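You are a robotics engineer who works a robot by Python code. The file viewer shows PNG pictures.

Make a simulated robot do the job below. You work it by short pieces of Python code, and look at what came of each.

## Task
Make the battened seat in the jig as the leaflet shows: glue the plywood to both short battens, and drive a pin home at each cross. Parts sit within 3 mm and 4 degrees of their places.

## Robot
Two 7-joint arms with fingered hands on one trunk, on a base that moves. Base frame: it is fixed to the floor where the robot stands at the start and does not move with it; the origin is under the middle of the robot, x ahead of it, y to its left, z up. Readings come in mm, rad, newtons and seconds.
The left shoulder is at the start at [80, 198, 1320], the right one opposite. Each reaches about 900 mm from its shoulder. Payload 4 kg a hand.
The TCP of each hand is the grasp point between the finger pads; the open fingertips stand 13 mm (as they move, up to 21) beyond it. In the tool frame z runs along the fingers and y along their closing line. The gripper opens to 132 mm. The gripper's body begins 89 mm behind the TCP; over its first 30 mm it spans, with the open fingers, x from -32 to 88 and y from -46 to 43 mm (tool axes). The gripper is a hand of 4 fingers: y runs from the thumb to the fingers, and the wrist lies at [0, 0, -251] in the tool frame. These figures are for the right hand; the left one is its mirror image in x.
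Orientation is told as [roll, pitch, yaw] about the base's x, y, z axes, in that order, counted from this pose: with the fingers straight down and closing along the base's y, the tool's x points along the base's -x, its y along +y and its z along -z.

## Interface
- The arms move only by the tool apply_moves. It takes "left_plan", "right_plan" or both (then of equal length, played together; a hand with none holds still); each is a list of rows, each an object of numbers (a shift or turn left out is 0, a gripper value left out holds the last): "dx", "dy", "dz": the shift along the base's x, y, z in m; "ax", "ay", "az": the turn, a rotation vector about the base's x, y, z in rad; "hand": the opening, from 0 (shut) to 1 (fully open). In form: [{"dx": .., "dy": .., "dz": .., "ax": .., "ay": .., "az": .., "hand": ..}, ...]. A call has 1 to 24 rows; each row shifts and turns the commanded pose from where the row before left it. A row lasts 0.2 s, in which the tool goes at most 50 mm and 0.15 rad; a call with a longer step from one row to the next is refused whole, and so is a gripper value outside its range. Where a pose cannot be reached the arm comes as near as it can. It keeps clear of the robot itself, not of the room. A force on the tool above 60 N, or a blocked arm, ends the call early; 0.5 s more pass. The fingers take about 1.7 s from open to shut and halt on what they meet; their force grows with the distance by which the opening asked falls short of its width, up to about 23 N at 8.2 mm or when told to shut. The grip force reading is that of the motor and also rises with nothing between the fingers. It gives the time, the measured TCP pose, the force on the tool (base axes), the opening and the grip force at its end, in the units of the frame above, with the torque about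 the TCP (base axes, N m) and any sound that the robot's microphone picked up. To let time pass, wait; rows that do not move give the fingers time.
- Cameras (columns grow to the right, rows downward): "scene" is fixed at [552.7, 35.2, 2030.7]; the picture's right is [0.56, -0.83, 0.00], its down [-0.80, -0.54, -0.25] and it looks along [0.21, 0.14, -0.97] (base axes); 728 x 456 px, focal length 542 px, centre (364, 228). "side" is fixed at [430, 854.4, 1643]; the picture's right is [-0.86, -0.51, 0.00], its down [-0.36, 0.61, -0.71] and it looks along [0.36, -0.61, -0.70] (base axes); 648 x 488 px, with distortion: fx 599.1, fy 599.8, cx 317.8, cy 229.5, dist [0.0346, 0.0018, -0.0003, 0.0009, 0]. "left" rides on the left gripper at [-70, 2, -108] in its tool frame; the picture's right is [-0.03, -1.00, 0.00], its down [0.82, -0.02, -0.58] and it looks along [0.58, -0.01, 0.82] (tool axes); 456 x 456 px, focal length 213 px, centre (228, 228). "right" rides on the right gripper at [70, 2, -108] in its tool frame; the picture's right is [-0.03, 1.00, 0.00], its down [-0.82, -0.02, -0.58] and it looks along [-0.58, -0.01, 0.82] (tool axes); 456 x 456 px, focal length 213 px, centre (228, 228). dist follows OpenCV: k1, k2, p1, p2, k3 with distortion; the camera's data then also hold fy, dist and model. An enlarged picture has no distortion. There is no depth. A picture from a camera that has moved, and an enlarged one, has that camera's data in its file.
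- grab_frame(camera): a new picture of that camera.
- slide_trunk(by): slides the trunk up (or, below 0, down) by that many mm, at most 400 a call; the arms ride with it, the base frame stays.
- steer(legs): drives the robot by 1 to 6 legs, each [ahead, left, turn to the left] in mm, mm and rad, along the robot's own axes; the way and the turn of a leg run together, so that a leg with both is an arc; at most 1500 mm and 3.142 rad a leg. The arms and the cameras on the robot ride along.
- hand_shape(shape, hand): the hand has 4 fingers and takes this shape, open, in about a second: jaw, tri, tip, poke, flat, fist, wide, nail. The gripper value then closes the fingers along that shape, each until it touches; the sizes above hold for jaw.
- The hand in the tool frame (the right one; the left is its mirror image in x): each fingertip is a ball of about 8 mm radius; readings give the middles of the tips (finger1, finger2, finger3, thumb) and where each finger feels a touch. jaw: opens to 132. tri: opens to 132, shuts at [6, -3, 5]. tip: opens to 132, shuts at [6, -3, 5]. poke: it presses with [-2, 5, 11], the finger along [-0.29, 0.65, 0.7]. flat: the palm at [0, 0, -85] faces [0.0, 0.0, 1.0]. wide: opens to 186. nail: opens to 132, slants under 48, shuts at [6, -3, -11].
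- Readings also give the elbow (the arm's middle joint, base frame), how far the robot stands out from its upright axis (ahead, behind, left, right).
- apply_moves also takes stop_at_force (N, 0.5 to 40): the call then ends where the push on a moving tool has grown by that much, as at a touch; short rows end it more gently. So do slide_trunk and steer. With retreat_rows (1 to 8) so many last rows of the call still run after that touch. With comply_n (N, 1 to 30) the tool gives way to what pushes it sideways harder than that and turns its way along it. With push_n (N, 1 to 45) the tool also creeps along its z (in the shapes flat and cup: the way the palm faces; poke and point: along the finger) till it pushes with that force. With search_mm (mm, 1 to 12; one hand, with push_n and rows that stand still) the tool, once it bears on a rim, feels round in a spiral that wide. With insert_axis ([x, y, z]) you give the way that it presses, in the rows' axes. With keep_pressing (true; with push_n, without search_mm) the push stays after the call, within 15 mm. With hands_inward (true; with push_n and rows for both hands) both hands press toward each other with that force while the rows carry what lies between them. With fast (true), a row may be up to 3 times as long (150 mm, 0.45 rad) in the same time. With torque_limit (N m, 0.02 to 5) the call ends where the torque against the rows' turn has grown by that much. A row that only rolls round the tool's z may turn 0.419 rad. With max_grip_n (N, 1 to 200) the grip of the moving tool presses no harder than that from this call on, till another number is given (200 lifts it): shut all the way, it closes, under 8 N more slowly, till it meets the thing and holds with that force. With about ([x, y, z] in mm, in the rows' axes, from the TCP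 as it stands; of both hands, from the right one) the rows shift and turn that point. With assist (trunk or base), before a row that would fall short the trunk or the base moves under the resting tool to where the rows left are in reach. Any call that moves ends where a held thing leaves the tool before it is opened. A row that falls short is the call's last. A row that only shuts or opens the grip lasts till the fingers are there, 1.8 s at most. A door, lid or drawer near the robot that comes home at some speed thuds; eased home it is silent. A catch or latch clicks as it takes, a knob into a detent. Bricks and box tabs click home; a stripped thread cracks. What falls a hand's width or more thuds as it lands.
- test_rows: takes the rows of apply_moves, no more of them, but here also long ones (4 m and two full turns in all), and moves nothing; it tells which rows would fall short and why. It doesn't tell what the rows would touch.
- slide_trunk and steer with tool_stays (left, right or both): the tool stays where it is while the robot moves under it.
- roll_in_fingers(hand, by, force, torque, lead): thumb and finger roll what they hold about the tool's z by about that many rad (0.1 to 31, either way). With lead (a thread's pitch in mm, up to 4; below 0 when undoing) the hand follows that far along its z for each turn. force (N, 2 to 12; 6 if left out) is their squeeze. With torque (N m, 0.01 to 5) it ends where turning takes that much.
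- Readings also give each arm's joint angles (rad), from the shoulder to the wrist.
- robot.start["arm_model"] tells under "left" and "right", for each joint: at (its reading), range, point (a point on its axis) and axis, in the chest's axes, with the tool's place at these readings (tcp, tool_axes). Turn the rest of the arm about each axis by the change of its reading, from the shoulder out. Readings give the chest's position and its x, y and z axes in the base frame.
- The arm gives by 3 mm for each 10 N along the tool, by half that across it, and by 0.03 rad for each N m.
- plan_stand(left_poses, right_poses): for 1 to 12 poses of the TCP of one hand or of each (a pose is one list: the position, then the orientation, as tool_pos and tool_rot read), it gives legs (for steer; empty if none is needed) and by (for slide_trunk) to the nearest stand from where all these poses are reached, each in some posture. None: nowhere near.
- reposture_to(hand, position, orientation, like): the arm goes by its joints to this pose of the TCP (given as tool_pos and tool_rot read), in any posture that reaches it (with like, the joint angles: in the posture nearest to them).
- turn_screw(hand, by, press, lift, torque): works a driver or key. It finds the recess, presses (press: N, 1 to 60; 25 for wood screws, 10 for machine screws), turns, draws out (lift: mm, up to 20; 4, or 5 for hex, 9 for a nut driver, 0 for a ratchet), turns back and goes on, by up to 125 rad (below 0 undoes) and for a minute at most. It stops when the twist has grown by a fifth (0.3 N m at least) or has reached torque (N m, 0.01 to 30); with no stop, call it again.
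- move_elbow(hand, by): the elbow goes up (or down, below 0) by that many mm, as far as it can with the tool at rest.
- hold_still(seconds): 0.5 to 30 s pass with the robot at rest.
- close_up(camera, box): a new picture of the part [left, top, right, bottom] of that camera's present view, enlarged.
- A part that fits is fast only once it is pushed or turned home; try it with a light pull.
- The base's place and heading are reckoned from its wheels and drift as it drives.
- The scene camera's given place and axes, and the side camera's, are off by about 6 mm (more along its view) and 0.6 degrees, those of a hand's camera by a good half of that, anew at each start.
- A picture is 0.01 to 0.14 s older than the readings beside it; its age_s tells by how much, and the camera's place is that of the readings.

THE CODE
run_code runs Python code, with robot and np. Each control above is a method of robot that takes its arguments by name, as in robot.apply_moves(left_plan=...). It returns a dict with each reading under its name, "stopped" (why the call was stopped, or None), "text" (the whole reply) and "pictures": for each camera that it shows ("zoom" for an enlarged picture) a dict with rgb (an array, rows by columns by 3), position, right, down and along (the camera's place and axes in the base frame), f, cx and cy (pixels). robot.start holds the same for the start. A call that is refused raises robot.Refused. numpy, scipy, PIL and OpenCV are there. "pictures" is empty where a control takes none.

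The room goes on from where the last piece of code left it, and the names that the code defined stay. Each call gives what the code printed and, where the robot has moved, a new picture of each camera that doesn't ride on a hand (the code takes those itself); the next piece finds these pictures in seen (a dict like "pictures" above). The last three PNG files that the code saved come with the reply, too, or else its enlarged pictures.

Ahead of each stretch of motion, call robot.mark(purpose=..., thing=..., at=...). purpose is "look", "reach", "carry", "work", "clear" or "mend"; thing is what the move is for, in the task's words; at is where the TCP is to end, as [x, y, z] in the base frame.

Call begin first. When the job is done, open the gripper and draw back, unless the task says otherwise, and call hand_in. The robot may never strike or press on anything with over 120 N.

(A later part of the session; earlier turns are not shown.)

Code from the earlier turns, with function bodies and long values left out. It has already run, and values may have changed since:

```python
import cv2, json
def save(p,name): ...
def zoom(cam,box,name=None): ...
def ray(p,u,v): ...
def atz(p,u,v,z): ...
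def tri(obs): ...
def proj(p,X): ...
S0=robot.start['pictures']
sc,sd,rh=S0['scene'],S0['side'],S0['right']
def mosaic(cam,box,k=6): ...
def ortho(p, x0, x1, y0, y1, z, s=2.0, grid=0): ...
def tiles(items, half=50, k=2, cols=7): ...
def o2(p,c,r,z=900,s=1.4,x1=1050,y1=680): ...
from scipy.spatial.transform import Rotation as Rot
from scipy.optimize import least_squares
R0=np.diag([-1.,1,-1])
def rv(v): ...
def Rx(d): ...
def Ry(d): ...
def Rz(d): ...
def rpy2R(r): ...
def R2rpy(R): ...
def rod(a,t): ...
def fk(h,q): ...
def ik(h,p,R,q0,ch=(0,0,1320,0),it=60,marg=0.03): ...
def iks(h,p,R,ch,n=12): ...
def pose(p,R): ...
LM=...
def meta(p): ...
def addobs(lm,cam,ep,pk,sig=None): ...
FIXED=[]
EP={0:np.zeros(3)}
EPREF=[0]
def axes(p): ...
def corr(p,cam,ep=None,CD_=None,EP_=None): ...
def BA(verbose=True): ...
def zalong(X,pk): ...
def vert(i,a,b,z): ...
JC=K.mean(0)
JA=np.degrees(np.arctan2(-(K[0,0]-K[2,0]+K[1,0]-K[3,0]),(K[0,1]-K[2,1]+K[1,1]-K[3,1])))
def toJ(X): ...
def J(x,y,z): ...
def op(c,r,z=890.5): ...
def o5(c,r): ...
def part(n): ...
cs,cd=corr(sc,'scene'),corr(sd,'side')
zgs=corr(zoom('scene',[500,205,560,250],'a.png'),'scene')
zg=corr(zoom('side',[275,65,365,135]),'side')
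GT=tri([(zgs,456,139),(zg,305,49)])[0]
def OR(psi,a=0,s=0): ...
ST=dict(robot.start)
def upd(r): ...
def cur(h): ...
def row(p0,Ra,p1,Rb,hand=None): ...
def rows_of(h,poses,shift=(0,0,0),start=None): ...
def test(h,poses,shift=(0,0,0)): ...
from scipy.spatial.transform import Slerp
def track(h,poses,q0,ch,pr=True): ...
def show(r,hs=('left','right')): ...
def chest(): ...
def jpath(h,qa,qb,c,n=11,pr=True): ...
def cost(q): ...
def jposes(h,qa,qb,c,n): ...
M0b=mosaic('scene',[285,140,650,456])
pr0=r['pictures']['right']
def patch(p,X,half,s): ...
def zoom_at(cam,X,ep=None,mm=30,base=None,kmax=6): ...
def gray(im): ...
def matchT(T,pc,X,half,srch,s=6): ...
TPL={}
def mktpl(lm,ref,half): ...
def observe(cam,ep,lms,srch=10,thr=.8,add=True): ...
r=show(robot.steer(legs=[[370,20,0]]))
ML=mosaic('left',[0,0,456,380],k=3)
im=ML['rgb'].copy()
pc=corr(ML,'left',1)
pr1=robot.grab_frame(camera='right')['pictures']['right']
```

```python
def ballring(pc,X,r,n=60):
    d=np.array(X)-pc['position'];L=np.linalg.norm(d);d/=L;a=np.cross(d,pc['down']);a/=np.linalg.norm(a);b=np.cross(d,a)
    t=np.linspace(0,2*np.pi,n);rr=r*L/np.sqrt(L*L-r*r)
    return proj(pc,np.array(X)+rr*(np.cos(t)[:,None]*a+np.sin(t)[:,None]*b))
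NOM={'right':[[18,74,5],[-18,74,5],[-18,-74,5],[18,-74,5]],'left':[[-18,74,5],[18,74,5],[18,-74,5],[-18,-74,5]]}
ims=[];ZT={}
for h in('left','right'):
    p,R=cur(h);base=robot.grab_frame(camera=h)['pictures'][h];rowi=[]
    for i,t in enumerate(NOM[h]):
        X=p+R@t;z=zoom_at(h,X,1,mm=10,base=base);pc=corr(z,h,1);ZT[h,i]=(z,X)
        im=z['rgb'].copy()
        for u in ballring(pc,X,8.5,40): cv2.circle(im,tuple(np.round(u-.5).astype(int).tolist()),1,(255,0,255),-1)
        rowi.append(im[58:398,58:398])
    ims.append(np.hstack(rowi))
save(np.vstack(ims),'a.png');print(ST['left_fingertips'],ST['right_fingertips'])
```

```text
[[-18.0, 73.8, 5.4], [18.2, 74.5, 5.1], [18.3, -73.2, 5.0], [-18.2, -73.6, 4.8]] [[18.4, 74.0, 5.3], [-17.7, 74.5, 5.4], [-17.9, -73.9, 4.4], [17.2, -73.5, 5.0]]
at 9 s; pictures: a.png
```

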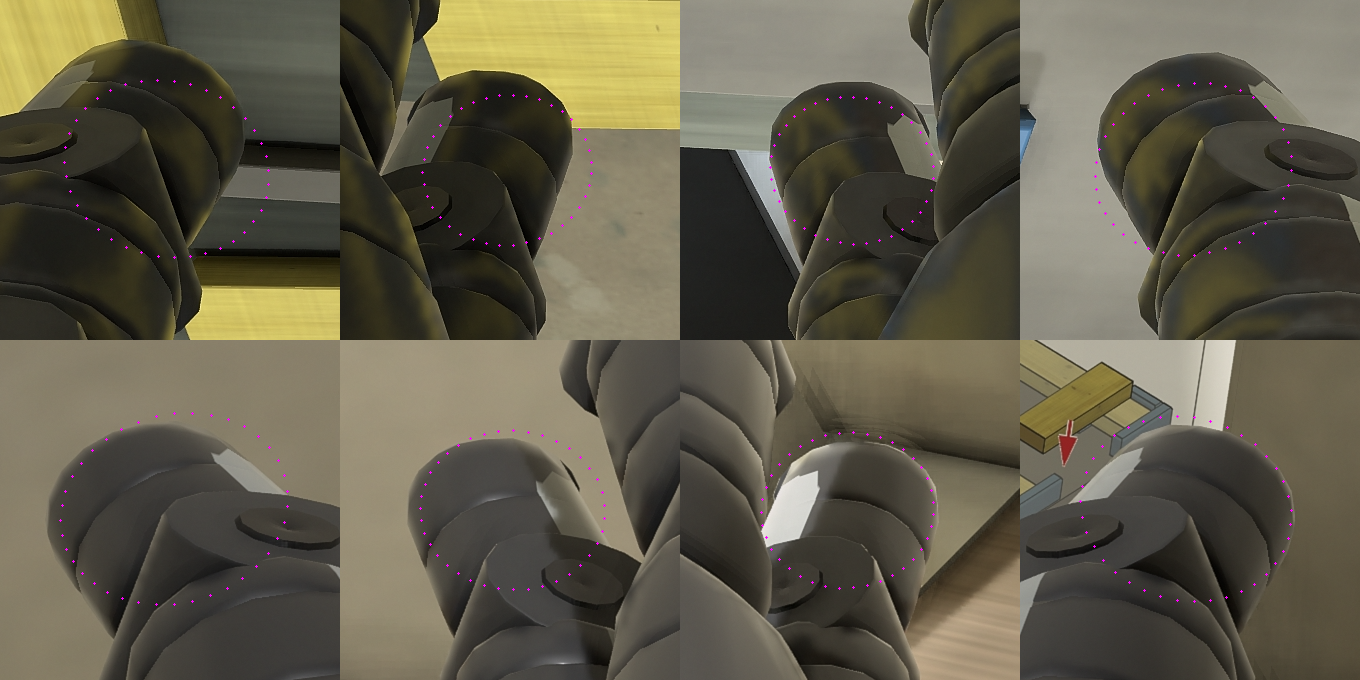

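```python
off={('left',0):(-22,-38),('left',1):(-18,-25),('left',2):(-1,-15),('left',3):(3,-29),('right',0):(-14,12),('right',1):(-13,7),('right',2):(3,9),('right',3):(1,9)}
for (h,i),(z,X) in ZT.items():
    l='F%s%d'%(h,i);LM[l]=X;addobs(l,h,1,(z,*(proj(corr(z,h,1),X)+off[h,i])),4)
    for a in np.eye(3): FIXED.append((l,a,X@a,.3))
BA()
def jig():
    global JC,JA
    K=np.array([LM['K%d'%i] for i in (1,2,3,4)]);JC=K.mean(0)
    JA=np.degrees(np.arctan2(-(K[0,0]-K[2,0]+K[1,0]-K[3,0]),(K[0,1]-K[2,1]+K[1,1]-K[3,1])));print('jig',JC.round(1),round(JA,2))
jig()
for n in 'ABCD': print(n,part(n))
def smooth(h,ways,vmax=45,wmax=.14,start=None,ease=True,blend=25):
    # ways: (pos,R[,hand]); returns poses, one a row, corners rounded
    p,R=start or cur(h);P=[p];Rs=[R];Hs=[ST[h+'_finger_gap']/132];seg=[0]
    for w in ways:
        P.append(np.array(w[0],float));Rs.append(w[1]);Hs.append(w[2] if len(w)>2 and w[2] is not None else Hs[-1])
        v=w[3] if len(w)>3 else vmax
        seg.append(seg[-1]+max(np.linalg.norm(P[-1]-P[-2])/v,Rot.from_matrix(Rs[-1]@Rs[-2].T).magnitude()/wmax,1e-3))
    sl=Slerp(seg,Rot.from_matrix(Rs));T=seg[-1];P=np.array(P)
    k=1.0 if ease else 0.0;n=int(np.ceil(T+k));t=np.arange(1,n+1)/n*(T+k)
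    out=[];useh=any(len(w)>2 and w[2] is not None for w in ways)
    for ti in t:
        u=np.clip(ti-np.linspace(0,k,9),0,T)
        pp=np.array([np.interp(u,seg,P[:,i]).mean() for i in range(3)]);RR=sl(u).mean().as_matrix()
        out.append((pp,RR,float(np.clip(np.interp(u,seg,Hs).mean(),0,1)) if useh else None))
    return out
def go(h,ways,check=True,quiet=False,vmax=45,wmax=.14,ease=True,tail=0,**kw):
    ps=smooth(h,ways,vmax,wmax,ease=ease);ps+= [ps[-1]]*tail;rows=rows_of(h,ps)
    if check:
        st=max(1,int(np.ceil(len(ps)/24)));t=test(h,ps[::-1][::st][::-1])['text'].split('\n')[0]
        if not t.startswith('every'): raise Exception(t)
    for i in range(0,len(rows),24):
        r=robot.apply_moves(**{h+'_plan':rows[i:i+24]},**kw);upd(r)
        if r['stopped']: break
    if not quiet: show(r,(h,))
    return r
cB,aB,_,_=part('B')
robot.mark(purpose='reach',thing='long batten',at=[cB[0],cB[1],935])
r=go('left',[([cB[0],cB[1],935],OR(aB),0.52)])
print(r['pictures'].keys())
```

```text
rms 0.36 worst [('B4', 'left', [-1.3, -1.0]), ('K1', 'left', [1.2, 0.5]), ('K1', 'scene', [-0.2, -1.1]), ('K3', 'right', [-0.2, -1.0])]
scene [-1.8  2.6 -4.7] [-0.3   0.1  -0.27]
side [7.1 1.9 4.4] [-0.19 -0.03 -0.02]
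left [ 0.   2.9 -1.6] [0.19 0.64 0.1 ]
right [-3.6 -0.4  3.6] [ 0.   -0.41  0.17]
{0: array([-5.7544, -2.5806,  0.0017]), 1: array([0., 0., 0.])}
jig [786.9  97.8 895.4] -2.2
A (array([862.01748721, 538.24025344, 884.48463558]), np.float64(-3.4307991763547547), np.float64(299.46255930848247), np.float64(44.39563317914077))
B (array([852.55889018, 317.36157371, 884.51683546]), np.float64(-3.015278890076138), np.float64(299.88033406864315), np.float64(44.89345262950586))
C (array([798.88573834, 429.08806265, 884.51266644]), np.float64(2.806643816464555), np.float64(44.5395983688757), np.float64(148.47986367035725))
D (array([661.85130065, 459.47341382, 884.52129684]), np.float64(0.9124302002879282), np.float64(44.50504215743259), np.float64(148.82686665440733))
t 10.8 stopped: None
  left [848.2, 315.9, 935.6] [ 0.2 -0.2 -2.7] F [-0.1, -0.5, 0.6] T [0.02, 0.0, 0.02] gap 73.6 grip 0.1 q [0.243, -0.234, 1.037, 0.995, 0.806, -2.253, 2.091]
  >> left joints allow a turn about the tool's z of: [5.411, -1.047]
dict_keys([])
at 11 s; pictures: scene, side
```

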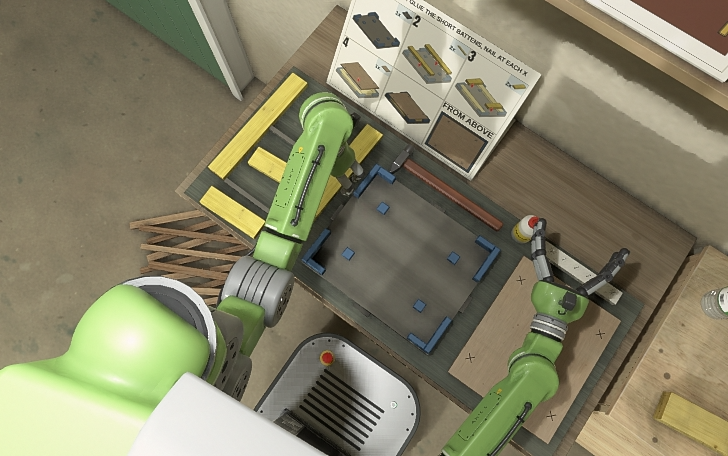

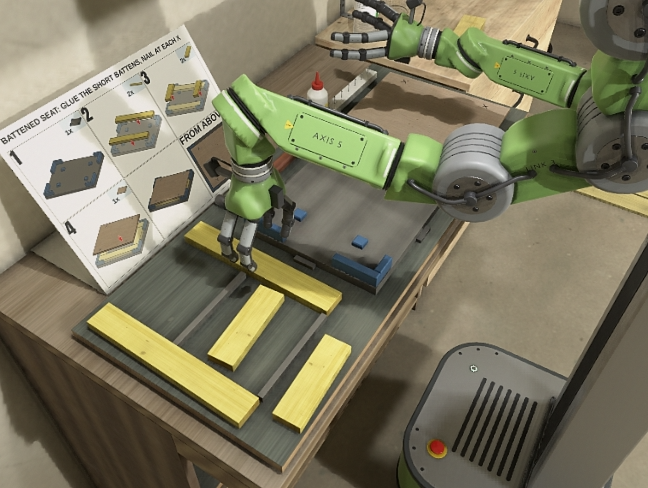

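```python
def view(cam,ep,name,box=None,k=3,lms=None,extra=()):
    M=mosaic(cam,box or [0,0,456,380],k=k);im=M['rgb'].copy();pc=corr(M,cam,ep);H,W=im.shape[:2]
    for l,X in [(l,LM[l]) for l in (LM if lms is None else lms) if not l.startswith('F')]+list(extra):
        if (np.array(X)-pc['position'])@pc['along']<=0: continue
        u=proj(pc,X)-.5
        if 0<u[0]<W and 0<u[1]<H: cv2.circle(im,tuple(np.round(u).astype(int).tolist()),3,(255,0,255),1);cv2.putText(im,l,tuple((np.round(u)+6).astype(int).tolist()),0,.5,(255,0,255))
    save(im,name);return M
r=robot.grab_frame(camera='left');print(r.keys(),r['text'])
p,R=cur('left');print(R.T@(r['pictures']['left']['position']-p))
ML=view('left',1,'a.png')
```

```text
dict_keys(['stopped', 'text', 'taken', 'pictures']) taken
[ -71.5951234     2.68020474 -107.27583515]
at 11 s; pictures: a.png
```

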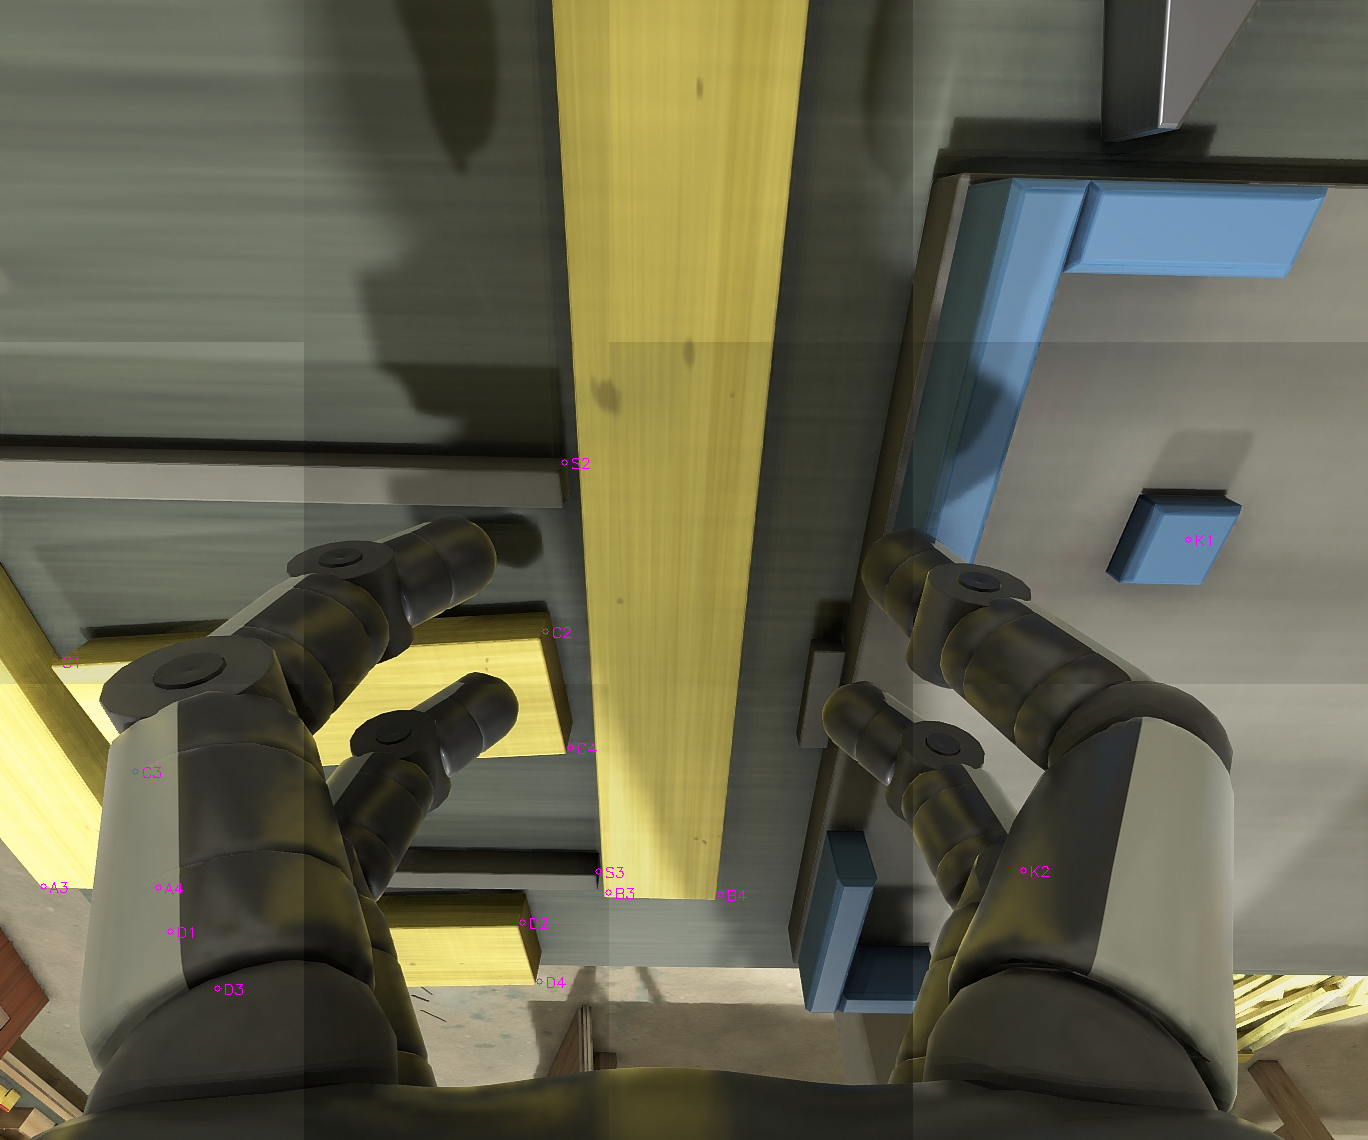

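```python
MOUNT={}
for h in('left','right'):
    p=np.array(robot.start[h+'_tool_pos']);R=rpy2R(robot.start[h+'_tool_rot']);q=S0[h];MOUNT[h]=(R.T@(q['position']-p),R.T@axes(q));print(MOUNT[h][0].round(2))
def toolpose(h,q):
    R=axes(q)@MOUNT[h][1].T;return np.array(q['position'])-R@MOUNT[h][0],R
def now(h):
    p,R=toolpose(h,robot.grab_frame(camera=h)['pictures'][h]);ST[h+'_tool_pos']=p.round(2).tolist();ST[h+'_tool_rot']=R2rpy(R).tolist();return p,R
p,R=now('left');print(p.round(1),np.degrees(R2rpy(R)).round(2))
for l,uv in {'K1':(1182,543),'S2':(561,470),'C2':(541,638),'C4':(567,753),'B3':(604,897),'B4':(716,899),'D2':(519,926),'D4':(535,985)}.items():
    if l!='S2': addobs(l,'left',1,(ML,uv[0]+.5,uv[1]+.5),1.3)
BA();jig()
pc=corr(ML,'left',1)
def inplane(pc,u,v,p,R,ax,val):
    o,d=ray(pc,u,v);o=R.T@(o-p);d=R.T@d;return o+d*(val-o[ax])/d[ax]
for n,uv,x in (('PIP',(190,668),-29),('DIP',(341,556),-28),('DIP2',(980,581),-28),('tip',(455,560),-18),('tip2',(903,572),-18)): print(n,inplane(pc,*uv,p,R,0,x).round(1))
print(ST['left_fingertips'])
print('stick',atz(pc,561,470,LM['S2'][2]),atz(pc,562,506,LM['S2'][2]),LM['S2'])
print('wall',atz(pc,1012,181,LM['K1'][2]+16),atz(pc,925,540,LM['K1'][2]+16),part('B'))
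```

```text
[ -70.81    1.81 -108.23]
[  70.49    1.53 -108.07]
[849.  316.8 934.7] [ 0.25 -0.17 -2.71]
rms 0.54 worst [('B4', 'left', [-2.4, 0.0]), ('K1', 'side', [-0.3, 1.9]), ('D4', 'left', [-1.9, 0.5]), ('K4', 'left', [1.6, 1.2])]
scene [-1.2  2.6 -4.8] [-0.28  0.02 -0.21]
side [7.2 0.6 5.2] [-0.24 -0.04  0.07]
left [ 0.8  2.2 -1.8] [-0.07  0.46 -0.09]
right [-3.8 -0.4  3.4] [-0.   -0.38  0.28]
{0: array([-6.1339, -1.376 ,  0.003 ]), 1: array([0., 0., 0.])}
jig [786.6  98.8 895.9] -2.24
PIP [-29.   54.1 -52.1]
DIP [-28.   51.7 -19.8]
DIP2 [-28.  -45.9 -22.9]
tip [-18.   42.2   1.4]
tip2 [-18.  -43.3   1.1]
[[-17.9, 42.3, 5.0], [18.1, 42.1, 4.9], [18.2, -42.0, 5.1], [-17.4, -45.4, 3.9]]
stick [870.17230184 345.90583838 881.71823598] [860.81420898 346.84354241 881.71823598] [870.97724504 345.82958856 881.71823598]
wall [924.97345233 259.44373556 911.828923  ] [862.32742202 261.24520748 911.828923  ] (array([851.86826694, 318.34482482, 887.00241331]), np.float64(-3.093637804526232), np.float64(299.0323764099496), np.float64(44.72623860787801))
at 11 s; pictures: none, as the robot has not moved
```

```python
cB,aB,_,_=part('B');u=Rz(aB)@[1,0,0]
gB=cB+u*(865.5-cB[0]);gB[2]=885.5
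robot.mark(purpose='reach',thing='long batten',at=gB.tolist())
now('left')
r=go('left',[(gB+[0,0,22],OR(aB),0.425)],tail=1)
print(gB.round(1),now('left')[0].round(1))
r=go('left',[(gB,OR(aB))],vmax=5,stop_at_force=4)
p,R=now('left');print(p.round(1),np.degrees(R2rpy(R)).round(2),ST['left_fingertips'])
pl=robot.grab_frame(camera='left')['pictures']['left'];save(cv2.resize(pl['rgb'],None,fx=2,fy=2,interpolation=cv2.INTER_CUBIC),'a.png')
```

```text
t 11.9 stopped: None
  left [865.2, 317.1, 908.3] [-0.3  0.1 -3.6] F [-0.2, -1.0, 0.0] T [0.02, 0.04, 0.01] gap 53.7 grip 0.1 q [0.239, -0.131, 0.925, 0.93, 0.745, -2.142, 2.016]
  >> left joints allow a turn about the tool's z of: [5.061, -1.047]
[865.5 317.6 885.5] [866.9 316.5 907.6]
t 14.0 stopped: None
  left [865.2, 318.5, 887.9] [ 0.  -0.3 -3. ] F [-0.3, 1.3, 0.8] T [-0.08, -0.01, 0.0] gap 55.3 grip 0.0 q [0.239, -0.12, 0.869, 0.927, 0.693, -2.058, 1.974]
  >> left joints allow a turn about the tool's z of: [5.061, -1.047]
[865.5 316.8 885. ] [-0.06 -0.25 -2.85] [[-18.0, 36.1, 5.2], [17.6, 36.2, 5.1], [17.6, -35.5, 4.6], [-18.1, -36.3, 5.1]]
at 14 s; pictures: scene, side, a.png
```

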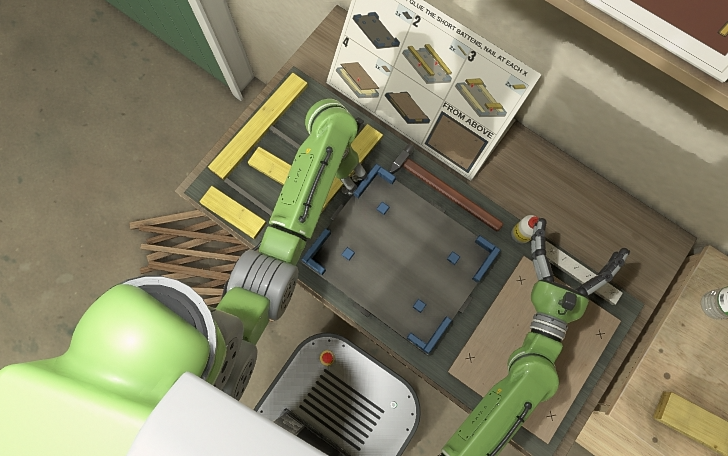

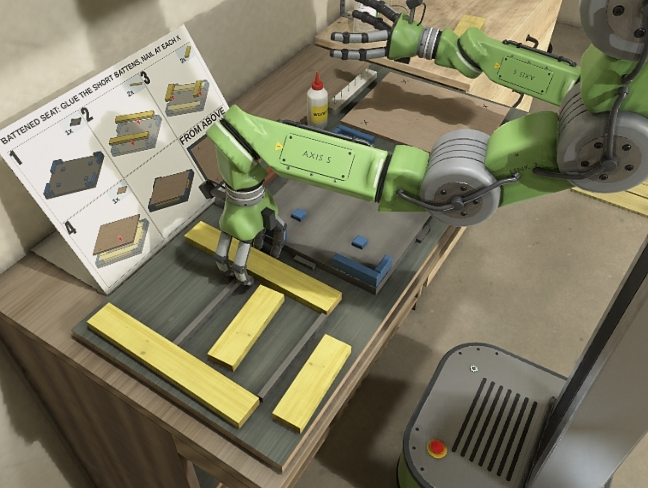

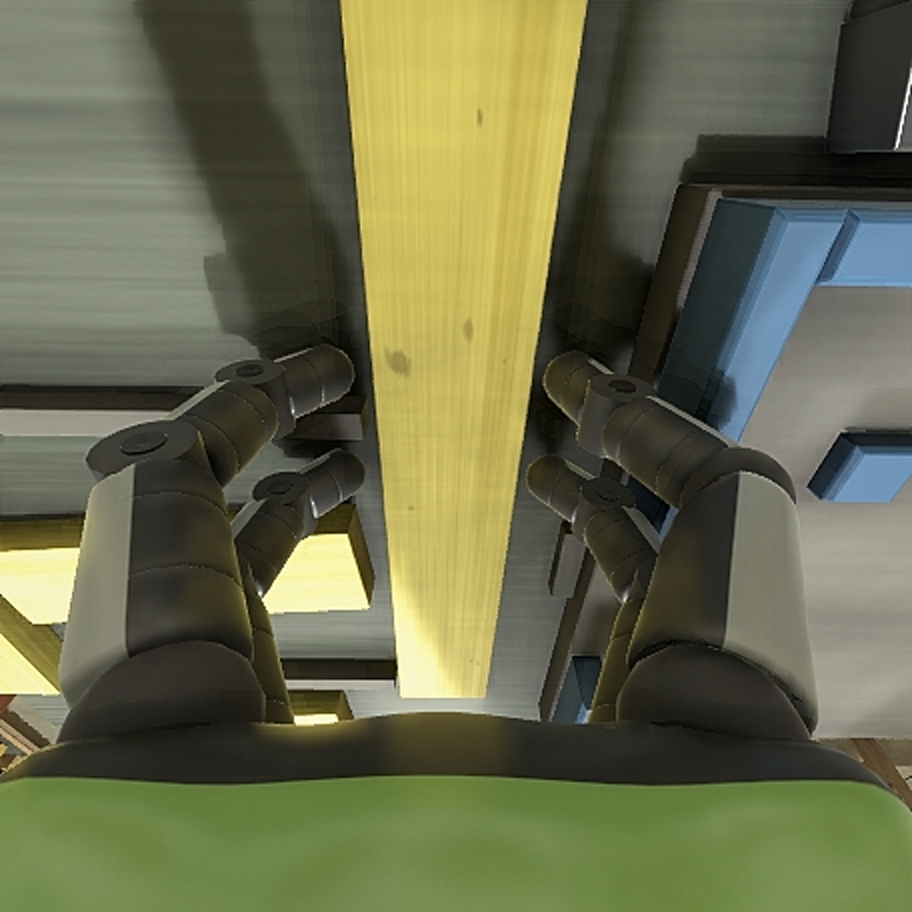

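```python
def grip(h,v,n=1,**kw):
    r=robot.apply_moves(**{h+'_plan':[{'hand':float(v)}]*n},**kw);show(r,(h,));print('  tips',r[h+'_fingertips'],[ (k,r[k]) for k in r if 'touch' in k]);return r
r=grip('left',0.0)
print(r['text'])
def edges_fit(pc,segs,srch=3.0,s=8,nsamp=25,pol=None):
    # segs: list of (A,B) 3D ends; returns sampled edge points (image) refined
    out=[];img=cv2.GaussianBlur(pc['rgb'].astype(np.float32),(0,0),1.0)
    for A,B,nrm in segs:
        ts=np.linspace(0,1,nsamp);offs=np.arange(-srch,srch+1e-6,1/s)
        X=A[None,None]+ts[:,None,None]*(B-A)[None,None]+offs[None,:,None]*np.array(nrm)[None,None]
        uv=(proj(pc,X.reshape(-1,3)).reshape(nsamp,len(offs),2)-.5).astype(np.float32)
        pr=cv2.remap(img,uv[...,0],uv[...,1],cv2.INTER_LINEAR)
        v=pol(pr) if pol else pr.mean(2)
        g=-np.gradient(v,axis=1);g=cv2.GaussianBlur(g,(0,0),sigmaX=1.5,sigmaY=0.6)
        k=g.argmax(1);out.append((ts,offs[k],g.max(1)))
    return out
yel=lambda a:(a[...,0]+a[...,1])/2-0.8*a[...,2]
ML=view('left',1,'a.png',box=[130,0,330,380],k=4,lms=[])
```

```text
t 15.5 stopped: None
  left [864.8, 318.1, 887.4] [-0.1 -0.2 -2.9] F [-0.7, 0.0, 0.5] T [0.03, -0.01, 0.04] gap 40.4 grip 23.3 q [0.239, -0.12, 0.869, 0.927, 0.693, -2.056, 1.974]
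  >> left joints allow a turn about the tool's z of: [5.061, -1.047]
  tips [[-18.2, 27.6, 4.6], [18.1, 28.0, 4.7], [17.2, -27.3, 4.1], [-17.9, -26.0, 5.1]] [('left_touch', [[-18.6, 22.8, 5.3], [18.2, 23.6, 4.4], [18.2, -21.6, 3.9], [-17.8, -22.0, 4.7]])]
t: 15.5
left_tool_pos: [864.8, 318.1, 887.4]
left_tool_rot: [-0.001, -0.004, -0.05]
left_contact_force: [-0.7, 0.0, 0.5]
left_mean force: [0.02, -0.02, 0.17]
left_torque: [0.03, -0.01, 0.04]
left_finger_gap: 40.4
left_grasp_force: 23.3
left_shape: jaw
left_fingertips: [[-18.2, 27.6, 4.6], [18.1, 28.0, 4.7], [17.2, -27.3, 4.1], [-17.9, -26.0, 5.1]]
left_touch: [[-18.6, 22.8, 5.3], [18.2, 23.6, 4.4], [18.2, -21.6, 3.9], [-17.8, -22.0, 4.7]]
left_joint angles: [0.239, -0.12, 0.869, 0.927, 0.693, -2.056, 1.974]
left_elbow: [563.4, 244.6, 1144.0]
right_tool_pos: [951.8, -164.1, 1078.1]
right_tool_rot: [2.247, 1.462, -0.699]
right_contact_force: [0.5, 0.2, 0.4]
right_mean force: [0.07, -0.04, -0.05]
right_torque: [0.01, -0.01, 0.01]
right_finger_gap: 132.1
right_grasp_force: 0.0
right_shape: jaw
right_fingertips: [[18.4, 74.0, 5.3], [-17.7, 74.5, 5.4], [-17.9, -73.9, 4.4], [17.2, -73.5, 5.0]]
right_joint angles: [0.14, -0.51, 0.517, 1.573, 1.855, -0.4, -0.155]
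right_elbow: [402.2, -173.1, 1095.4]
left joints allow a turn about the tool's z of: [5.061, -1.047]
trunk travel left (down, up): [-818.0, 22.0]
robot x, y, heading: [370.6, 16.6, -0.001]
stands out: [615.0, 275.0, 365.0, 283.0]
chest position: [368.0, 19.3, 1408.0]
chest axes: [[1.0, -0.001, -0.0017], [0.001, 1.0, -0.0003], [0.0017, 0.0003, 1.0]]
at 16 s; pictures: scene, side, a.png
```

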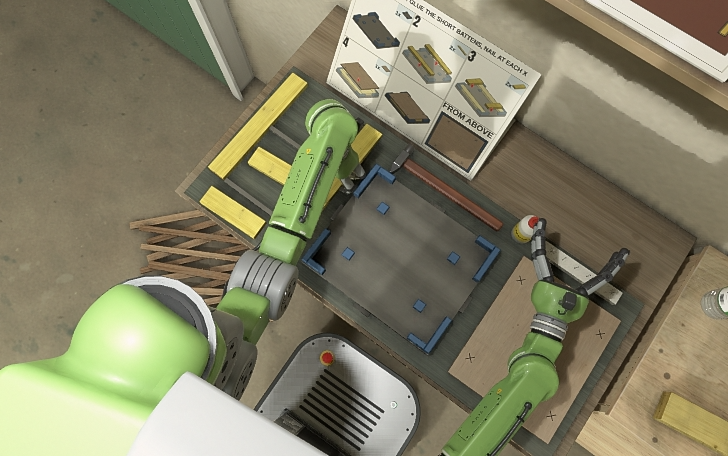

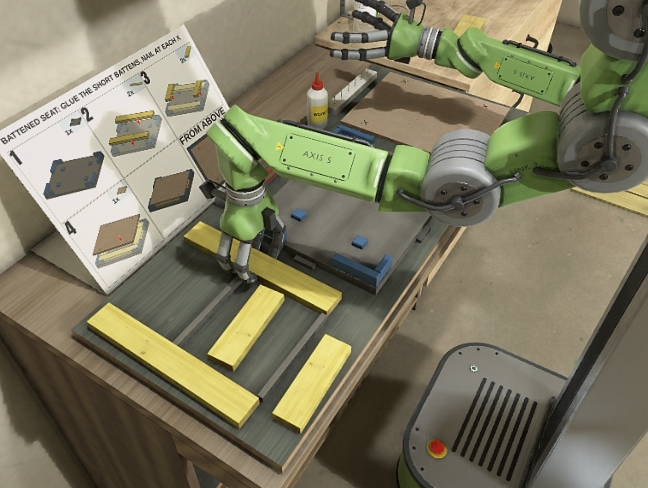

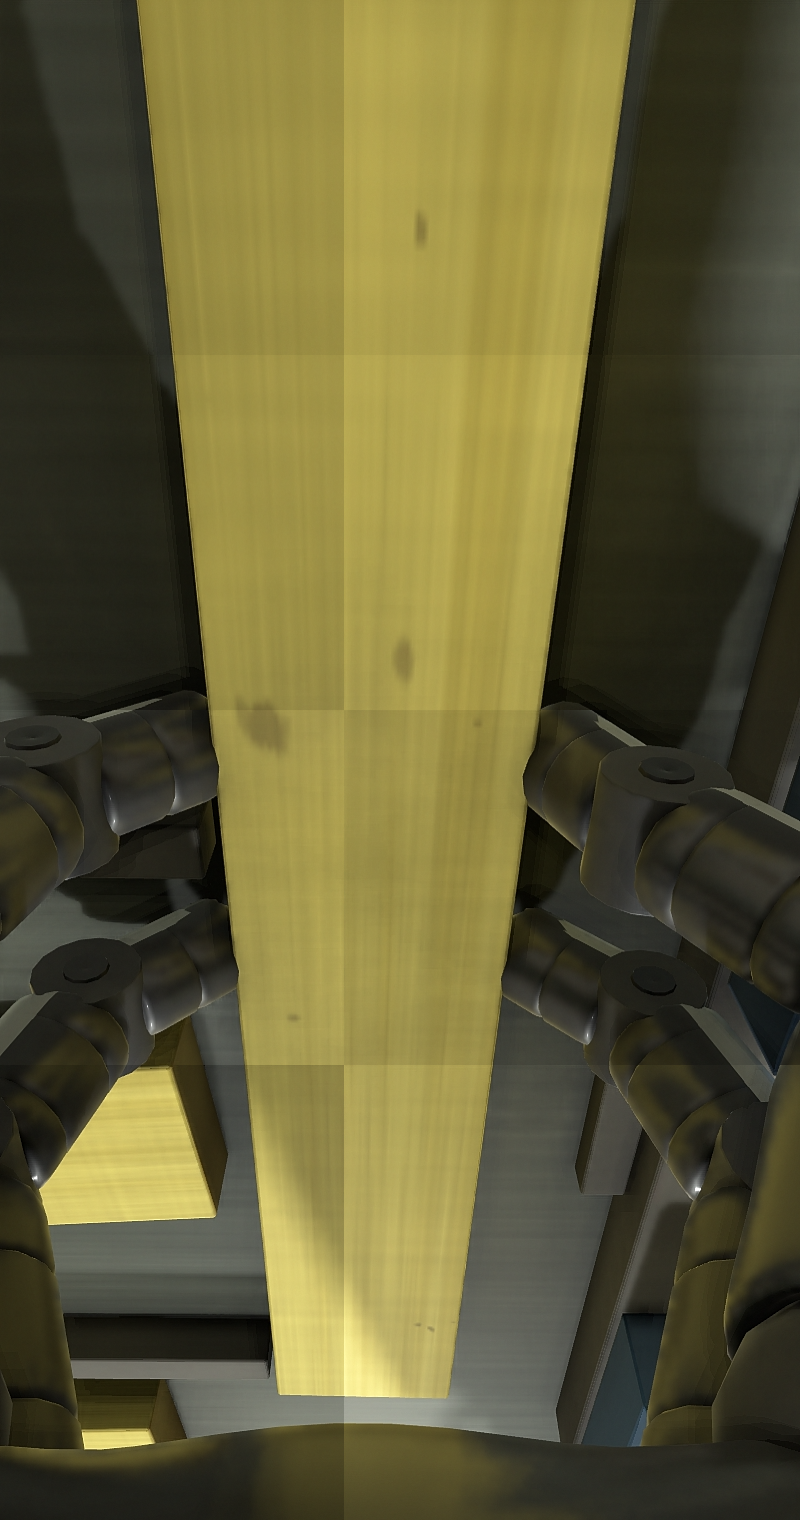

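```python
p,R=toolpose('left',ML);print(p.round(1),np.degrees(R2rpy(R)).round(2),r['left_tool_pos'])
def fit_top(pc,c0,R0_,Lx,Wy,segs,srch=3,pol=yel,free=(0,1,2,3,4,5),prior=(20,20,20,.05,.05,.1),it=2,pr=True):
    # rectangle Lx x Wy about c0 in frame R0_; segs: (side,t0,t1) side in '+y','-y','+x','-x'
    c,Rr=np.array(c0,float),R0_.copy();pcs=pc if isinstance(pc,list) else [pc];sg=segs if isinstance(pc,list) else [segs]
    for _ in range(it):
        data=[]
        for q,sgs in zip(pcs,sg):
            for side,t0,t1 in sgs:
                s=1 if side[0]=='+' else -1
                if side[1]=='y': a,b,n=np.array([t0,s*Wy/2,0]),np.array([t1,s*Wy/2,0]),np.array([0,s,0.])
                else: a,b,n=np.array([s*Lx/2,t0,0]),np.array([s*Lx/2,t1,0]),np.array([s,0,0.])
                (ts,of,g),=edges_fit(q,[(c+Rr@a,c+Rr@b,Rr@n)],srch,pol=pol)
                for t,o_ in zip(ts,of):
                    X=c+Rr@(a+t*(b-a)+o_*n);d=X-q['position'];data.append((q['position'],d/np.linalg.norm(d),a,b))
        O,D,A,B=[np.array(x) for x in zip(*data)]
        def f(x):
            d=np.zeros(6);d[list(free)]=x;cc=c+Rr@d[:3];RR=Rr@rv(d[3:]);a=cc+A@RR.T;u=(B-A)@RR.T
            n=np.cross(D,u);n/=np.linalg.norm(n,axis=1)[:,None]
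            return np.r_[((a-O)*n).sum(1)/.15,x/np.array(prior)[list(free)]]
        s=least_squares(f,np.zeros(len(free)),loss='soft_l1');d=np.zeros(6);d[list(free)]=s.x;c=c+Rr@d[:3];Rr=Rr@rv(d[3:]);srch=max(1.5,srch/2)
    if pr: print('  fit res mm %.2f'%(np.median(np.abs(s.fun[:len(O)]))*.15))
    return c,Rr
def inhand(h,ep,Lx,Wy,c0,segs,free=(0,1,2,4,5),M=None,srch=4):
    M=M or mosaic(h,[110,0,346,380],k=3);p,R=toolpose(h,M);pc=corr(M,h,ep)
    c,Rr=fit_top(pc,p+R@c0,R@R0.T,Lx,Wy,segs,free=free,srch=srch,it=3)
    ct,Rt=R.T@(c-p),R.T@Rr
    print('in tool',ct.round(2),np.degrees(Rot.from_matrix(R0@Rt).as_rotvec()).round(2),'world',c.round(1),np.degrees(Rot.from_matrix(Rr).as_rotvec()).round(2));return ct,Rt,M
SEGL=[('+y',45,95),('-y',45,95),('+y',-140,-30),('-y',-140,-30),('-x',-18,18)]
ct,Rt,_=inhand('left',1,299.5,44.8,np.array([13.5,0.7,0]),SEGL,M=ML)
```

```text
[865.1 316.3 884.5] [-0.04 -0.21 -2.84] [864.8, 318.1, 887.4]
  fit res mm 0.00
in tool [14.48  1.23 -1.57] [-0.    0.18  0.16] world [850.7 318.3 886. ] [-0.04 -0.03 -2.68]
at 16 s; pictures: none, as the robot has not moved
```

```python
CMD={}
def setcmd(h):
    a,Ra=np.array(r_last(h)[0]),r_last(h)[1];b,Rb=toolpose(h,robot.grab_frame(camera=h)['pictures'][h])
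    CMD[h]=((a+b)/2,Rot.from_matrix([Ra,Rb]).mean().as_matrix())
def r_last(h): return np.array(LAST[h+'_tool_pos'],float),rpy2R(LAST[h+'_tool_rot'])
LAST=dict(r)
def upd(r):
    for k,v in r.items():
        if k!='pictures': ST[k]=v;LAST[k]=v
    return r
def cur(h): return CMD[h]
for h in('left','right'): setcmd(h)
def go(h,ways,check=True,quiet=False,vmax=45,wmax=.14,ease=True,tail=0,**kw):
    ps=smooth(h,ways,vmax,wmax,ease=ease);ps+= [ps[-1]]*tail;rows=rows_of(h,ps)
    if check:
        st=max(1,int(np.ceil(len(ps)/24)));t=test(h,ps[::-1][::st][::-1])['text'].split('\n')[0]
        if not t.startswith('every'): raise Exception(t)
    nc=int(np.ceil(len(rows)/24));per=int(np.ceil(len(rows)/nc))
    for i in range(0,len(rows),per):
        r=robot.apply_moves(**{h+'_plan':rows[i:i+per]},**kw);upd(r)
        if r['stopped']: break
    if r['stopped'] or 'push_n' in kw: setcmd(h)
    else: CMD[h]=(ps[-1][0],ps[-1][1])
    if not quiet:
        show(r,(h,));b,Rb=toolpose(h,robot.grab_frame(camera=h)['pictures'][h])
        print('  cmd',CMD[h][0].round(1),'read-cmd',(r_last(h)[0]-CMD[h][0]).round(1),'cam-cmd',(b-CMD[h][0]).round(1),np.degrees(Rot.from_matrix(Rb@CMD[h][1].T).as_rotvec()).round(2),'meanF',r.get(h+'_mean force'))
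    return r
def tool_for(c,Rr,ct,Rt):
    R=Rr@Rt.T;return np.array(c)-R@ct,R
ZK=LM['K1'][2];ZF=ZK-9;ZW=ZK+16
tgt=J(98,0,ZW+16.5+7);tp,tR=tool_for(tgt,Rz(JA-90),ct,Rt)
p,R=cur('left');print(p,tp)
robot.mark(purpose='carry',thing='long batten',at=(tp-[0,0,32]).tolist())
r=go('left',[(p+[0,0,62],R,None,35),((p+tp)/2+[-10,0,50],Rz(-45)@R),(tp+[0,0,14],tR),(tp,tR,None,20)],tail=1)
```

```text
[864.94149146 317.20688324 885.95723674] [882.66603033  80.5381514  933.80643432]
t 19.0 stopped: None
  left [882.2, 81.1, 935.1] [ -0.2   0.  -92.6] F [0.2, -0.4, -1.0] T [-0.02, -0.02, 0.02] gap 40.4 grip 23.2 q [-0.302, -0.003, 0.852, 0.949, 0.815, -2.258, 1.072]
  >> left joints allow a turn about the tool's z of: [4.189, -2.094]
  cmd [882.7  80.5 933.8] read-cmd [-0.5  0.6  1.3] cam-cmd [ 1.9  0.9 -0.7] [ 0.08  0.04 -0.19] meanF None
at 19 s; pictures: scene, side
```

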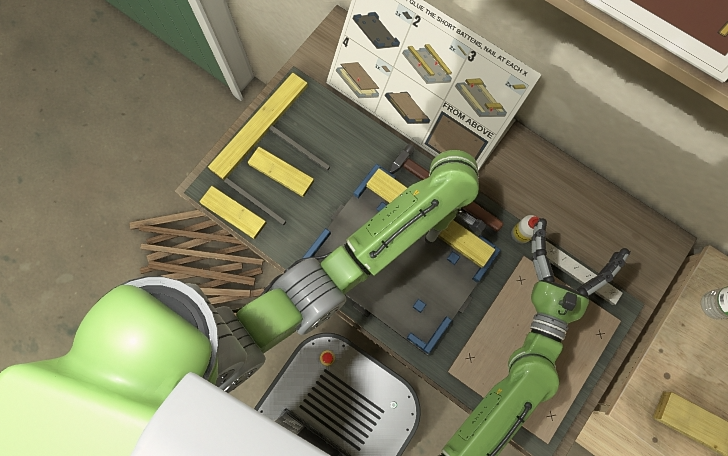

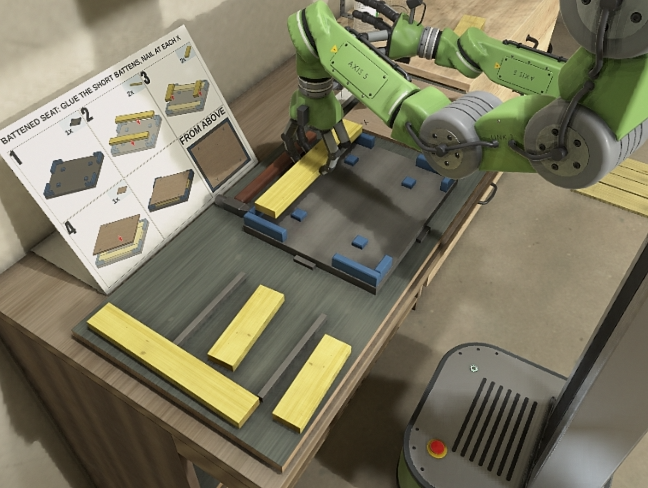

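```python
def box_of(cam,Xs,m=8):
    base=corr(S0[cam],cam);uv=proj(base,np.array(Xs));H,W=base['rgb'].shape[:2]
    return [float(max(0,np.floor(uv[:,0].min()-m))),float(max(0,np.floor(uv[:,1].min()-m))),float(min(W,np.ceil(uv[:,0].max()+m))),float(min(H,np.ceil(uv[:,1].max()+m)))]
def corners(c,Rr,Lx,Wy): return np.array([c+Rr@[a*Lx/2,b*Wy/2,0] for a,b in((1,1),(1,-1),(-1,-1),(-1,1))])
def drawpoly(im,pc,Q,col=(255,0,255)):
    uv=proj(pc,Q)-.5;cv2.polylines(im,[np.round(uv*8).astype(np.int32)],True,col,1,cv2.LINE_AA,3)
def fixedfit(c,Rr,Lx,Wy,seg0,seg1,free=(0,1,2,4,5),srch=3,pol=yel,prior=(20,20,20,.05,.05,.1),names=('a.png','b.png')):
    Q=corners(c,Rr,Lx,Wy);Ms=[corr(mosaic(cam,box_of(cam,Q,12)),cam) for cam in('scene','side')]
    c,Rr=fit_top(Ms,c,Rr,Lx,Wy,[seg0,seg1],free=free,srch=srch,pol=pol,prior=prior,it=3)
    for M,n in zip(Ms,names):
        im=M['rgb'].copy();drawpoly(im,M,corners(c,Rr,Lx,Wy));save(im,n)
    print('in jig',toJ(c).round(2),np.degrees(Rot.from_matrix(Rz(JA).T@Rr).as_euler('xyz')).round(2));return c,Rr
ct,Rt,ML=inhand('left',1,299.5,44.8,ct,SEGL)
p,R=cur('left')
cw,Rw=fixedfit(p+R@ct,R@Rt,299.5,44.8,[('+y',-145,-100),('+y',90,145),('-x',-18,18),('+x',-18,18)],[('+y',-145,-70),('-y',-145,-40),('-y',60,140),('-x',-18,18),('+x',-18,5)])
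print(toJ(p+R@ct))
view('left',1,'c.png',lms=['K1','K2','K3','K4']);
```

```text
fit res mm 0.00
in tool [14.39  1.19 -1.62] [0.   0.11 0.24] world [886.5  95.8 934.7] [ -0.03   0.04 -92.34]
  fit res mm 0.09
in jig [ 96.73  -2.65 935.37] [ -0.    -0.02 -90.17]
[ 97.96688915  -0.09624485 935.38530441]
at 19 s; pictures: a.png, b.png, c.png
```

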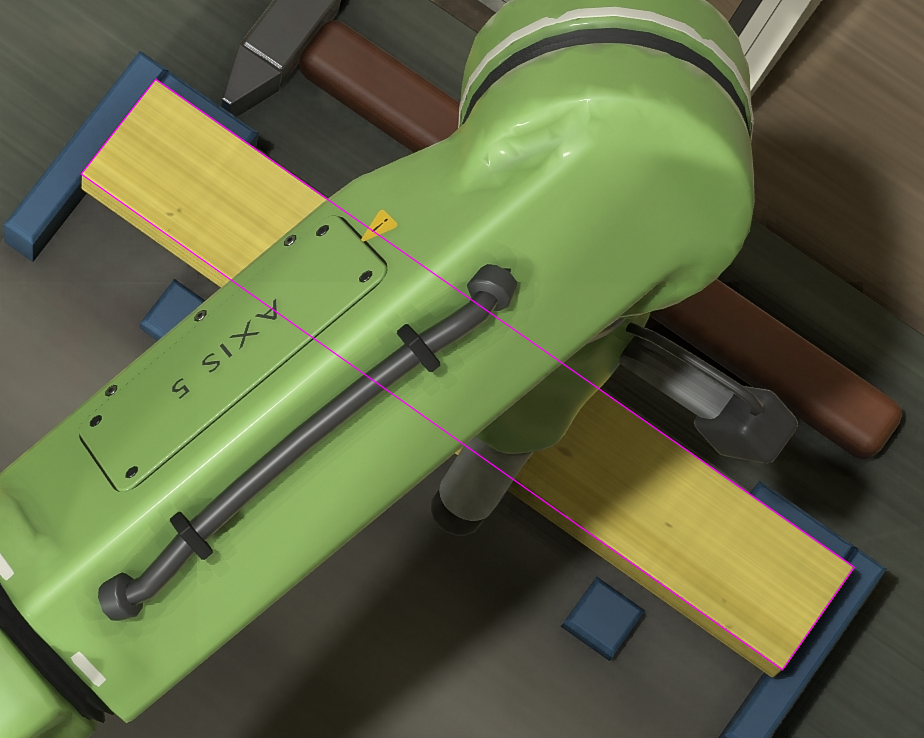

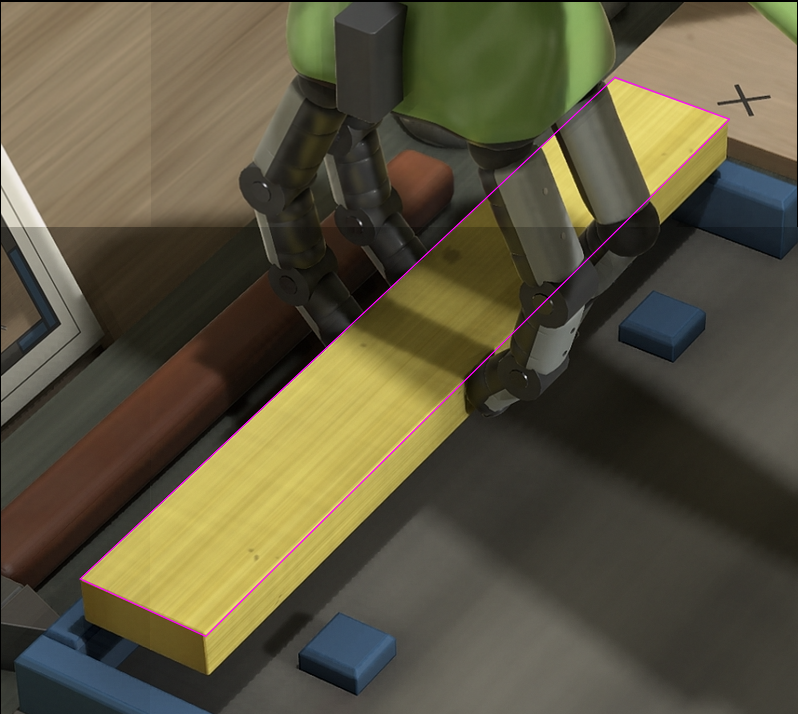

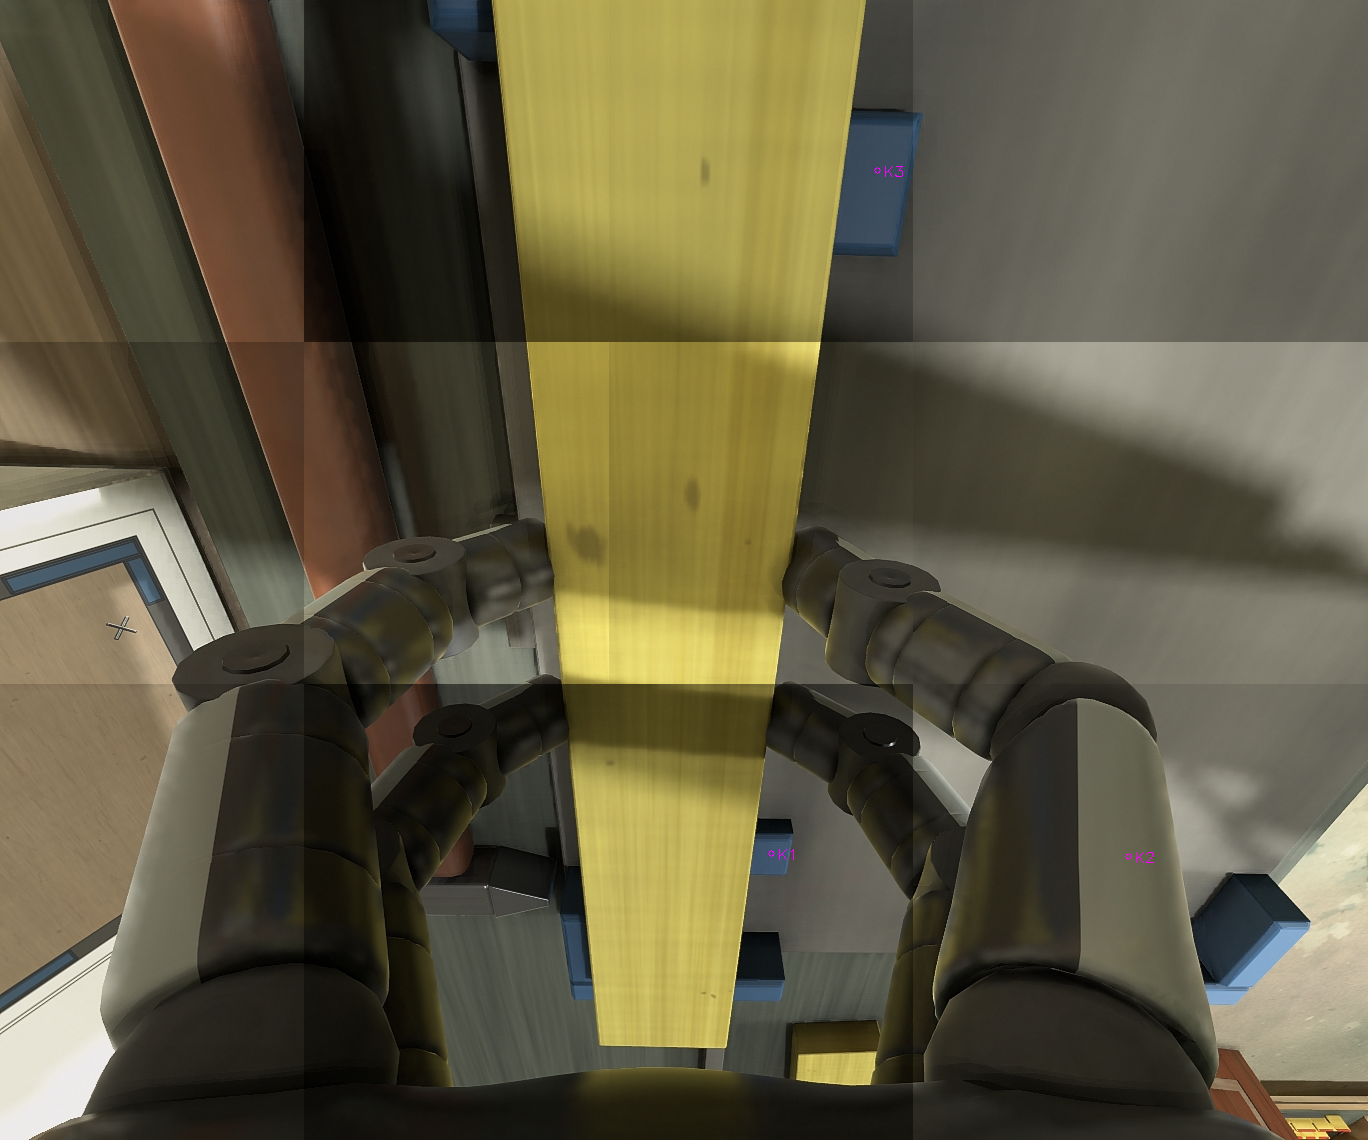

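```python
def correct(h,cw,Rw,ctgt,Rtgt):
    p,R=cur(h);D=Rtgt@Rw.T;return np.array(ctgt)+D@(p-cw),D@R
tp,tR=correct('left',cw,Rw,J(97.9,0.1,ZW+16.5+1.5),Rz(JA-90))
r=go('left',[(tp,tR)],vmax=5,tail=1)
p,R=cur('left')
SF0=[('+y',-145,-100),('+y',90,145),('-x',-18,18),('+x',-18,18)];SF1=[('+y',-145,-70),('-y',-145,-40),('-y',90,140),('-x',-18,18),('+x',-18,5)]
cw,Rw=fixedfit(J(97.9,0.1,ZW+18),Rz(JA-90),299.5,44.8,SF0,SF1,names=())
```

```text
t 20.7 stopped: None
  left [882.7, 83.2, 929.4] [ -0.2   0.  -92.6] F [-0.5, -0.4, -1.3] T [-0.04, 0.0, -0.01] gap 40.4 grip 22.7 q [-0.295, -0.002, 0.836, 0.953, 0.803, -2.238, 1.051]
  >> left joints allow a turn about the tool's z of: [4.189, -2.094]
  cmd [884.   83.2 928.3] read-cmd [-1.3 -0.   1.1] cam-cmd [-0.2  1.2  0.6] [ 0.05  0.04 -0.3 ] meanF None
  fit res mm 0.10
in jig [ 96.96   0.86 929.66] [  0.    -0.   -90.07]
at 21 s; pictures: scene, side, 298_zoom.png, 299_zoom.png, 300_zoom.png
```

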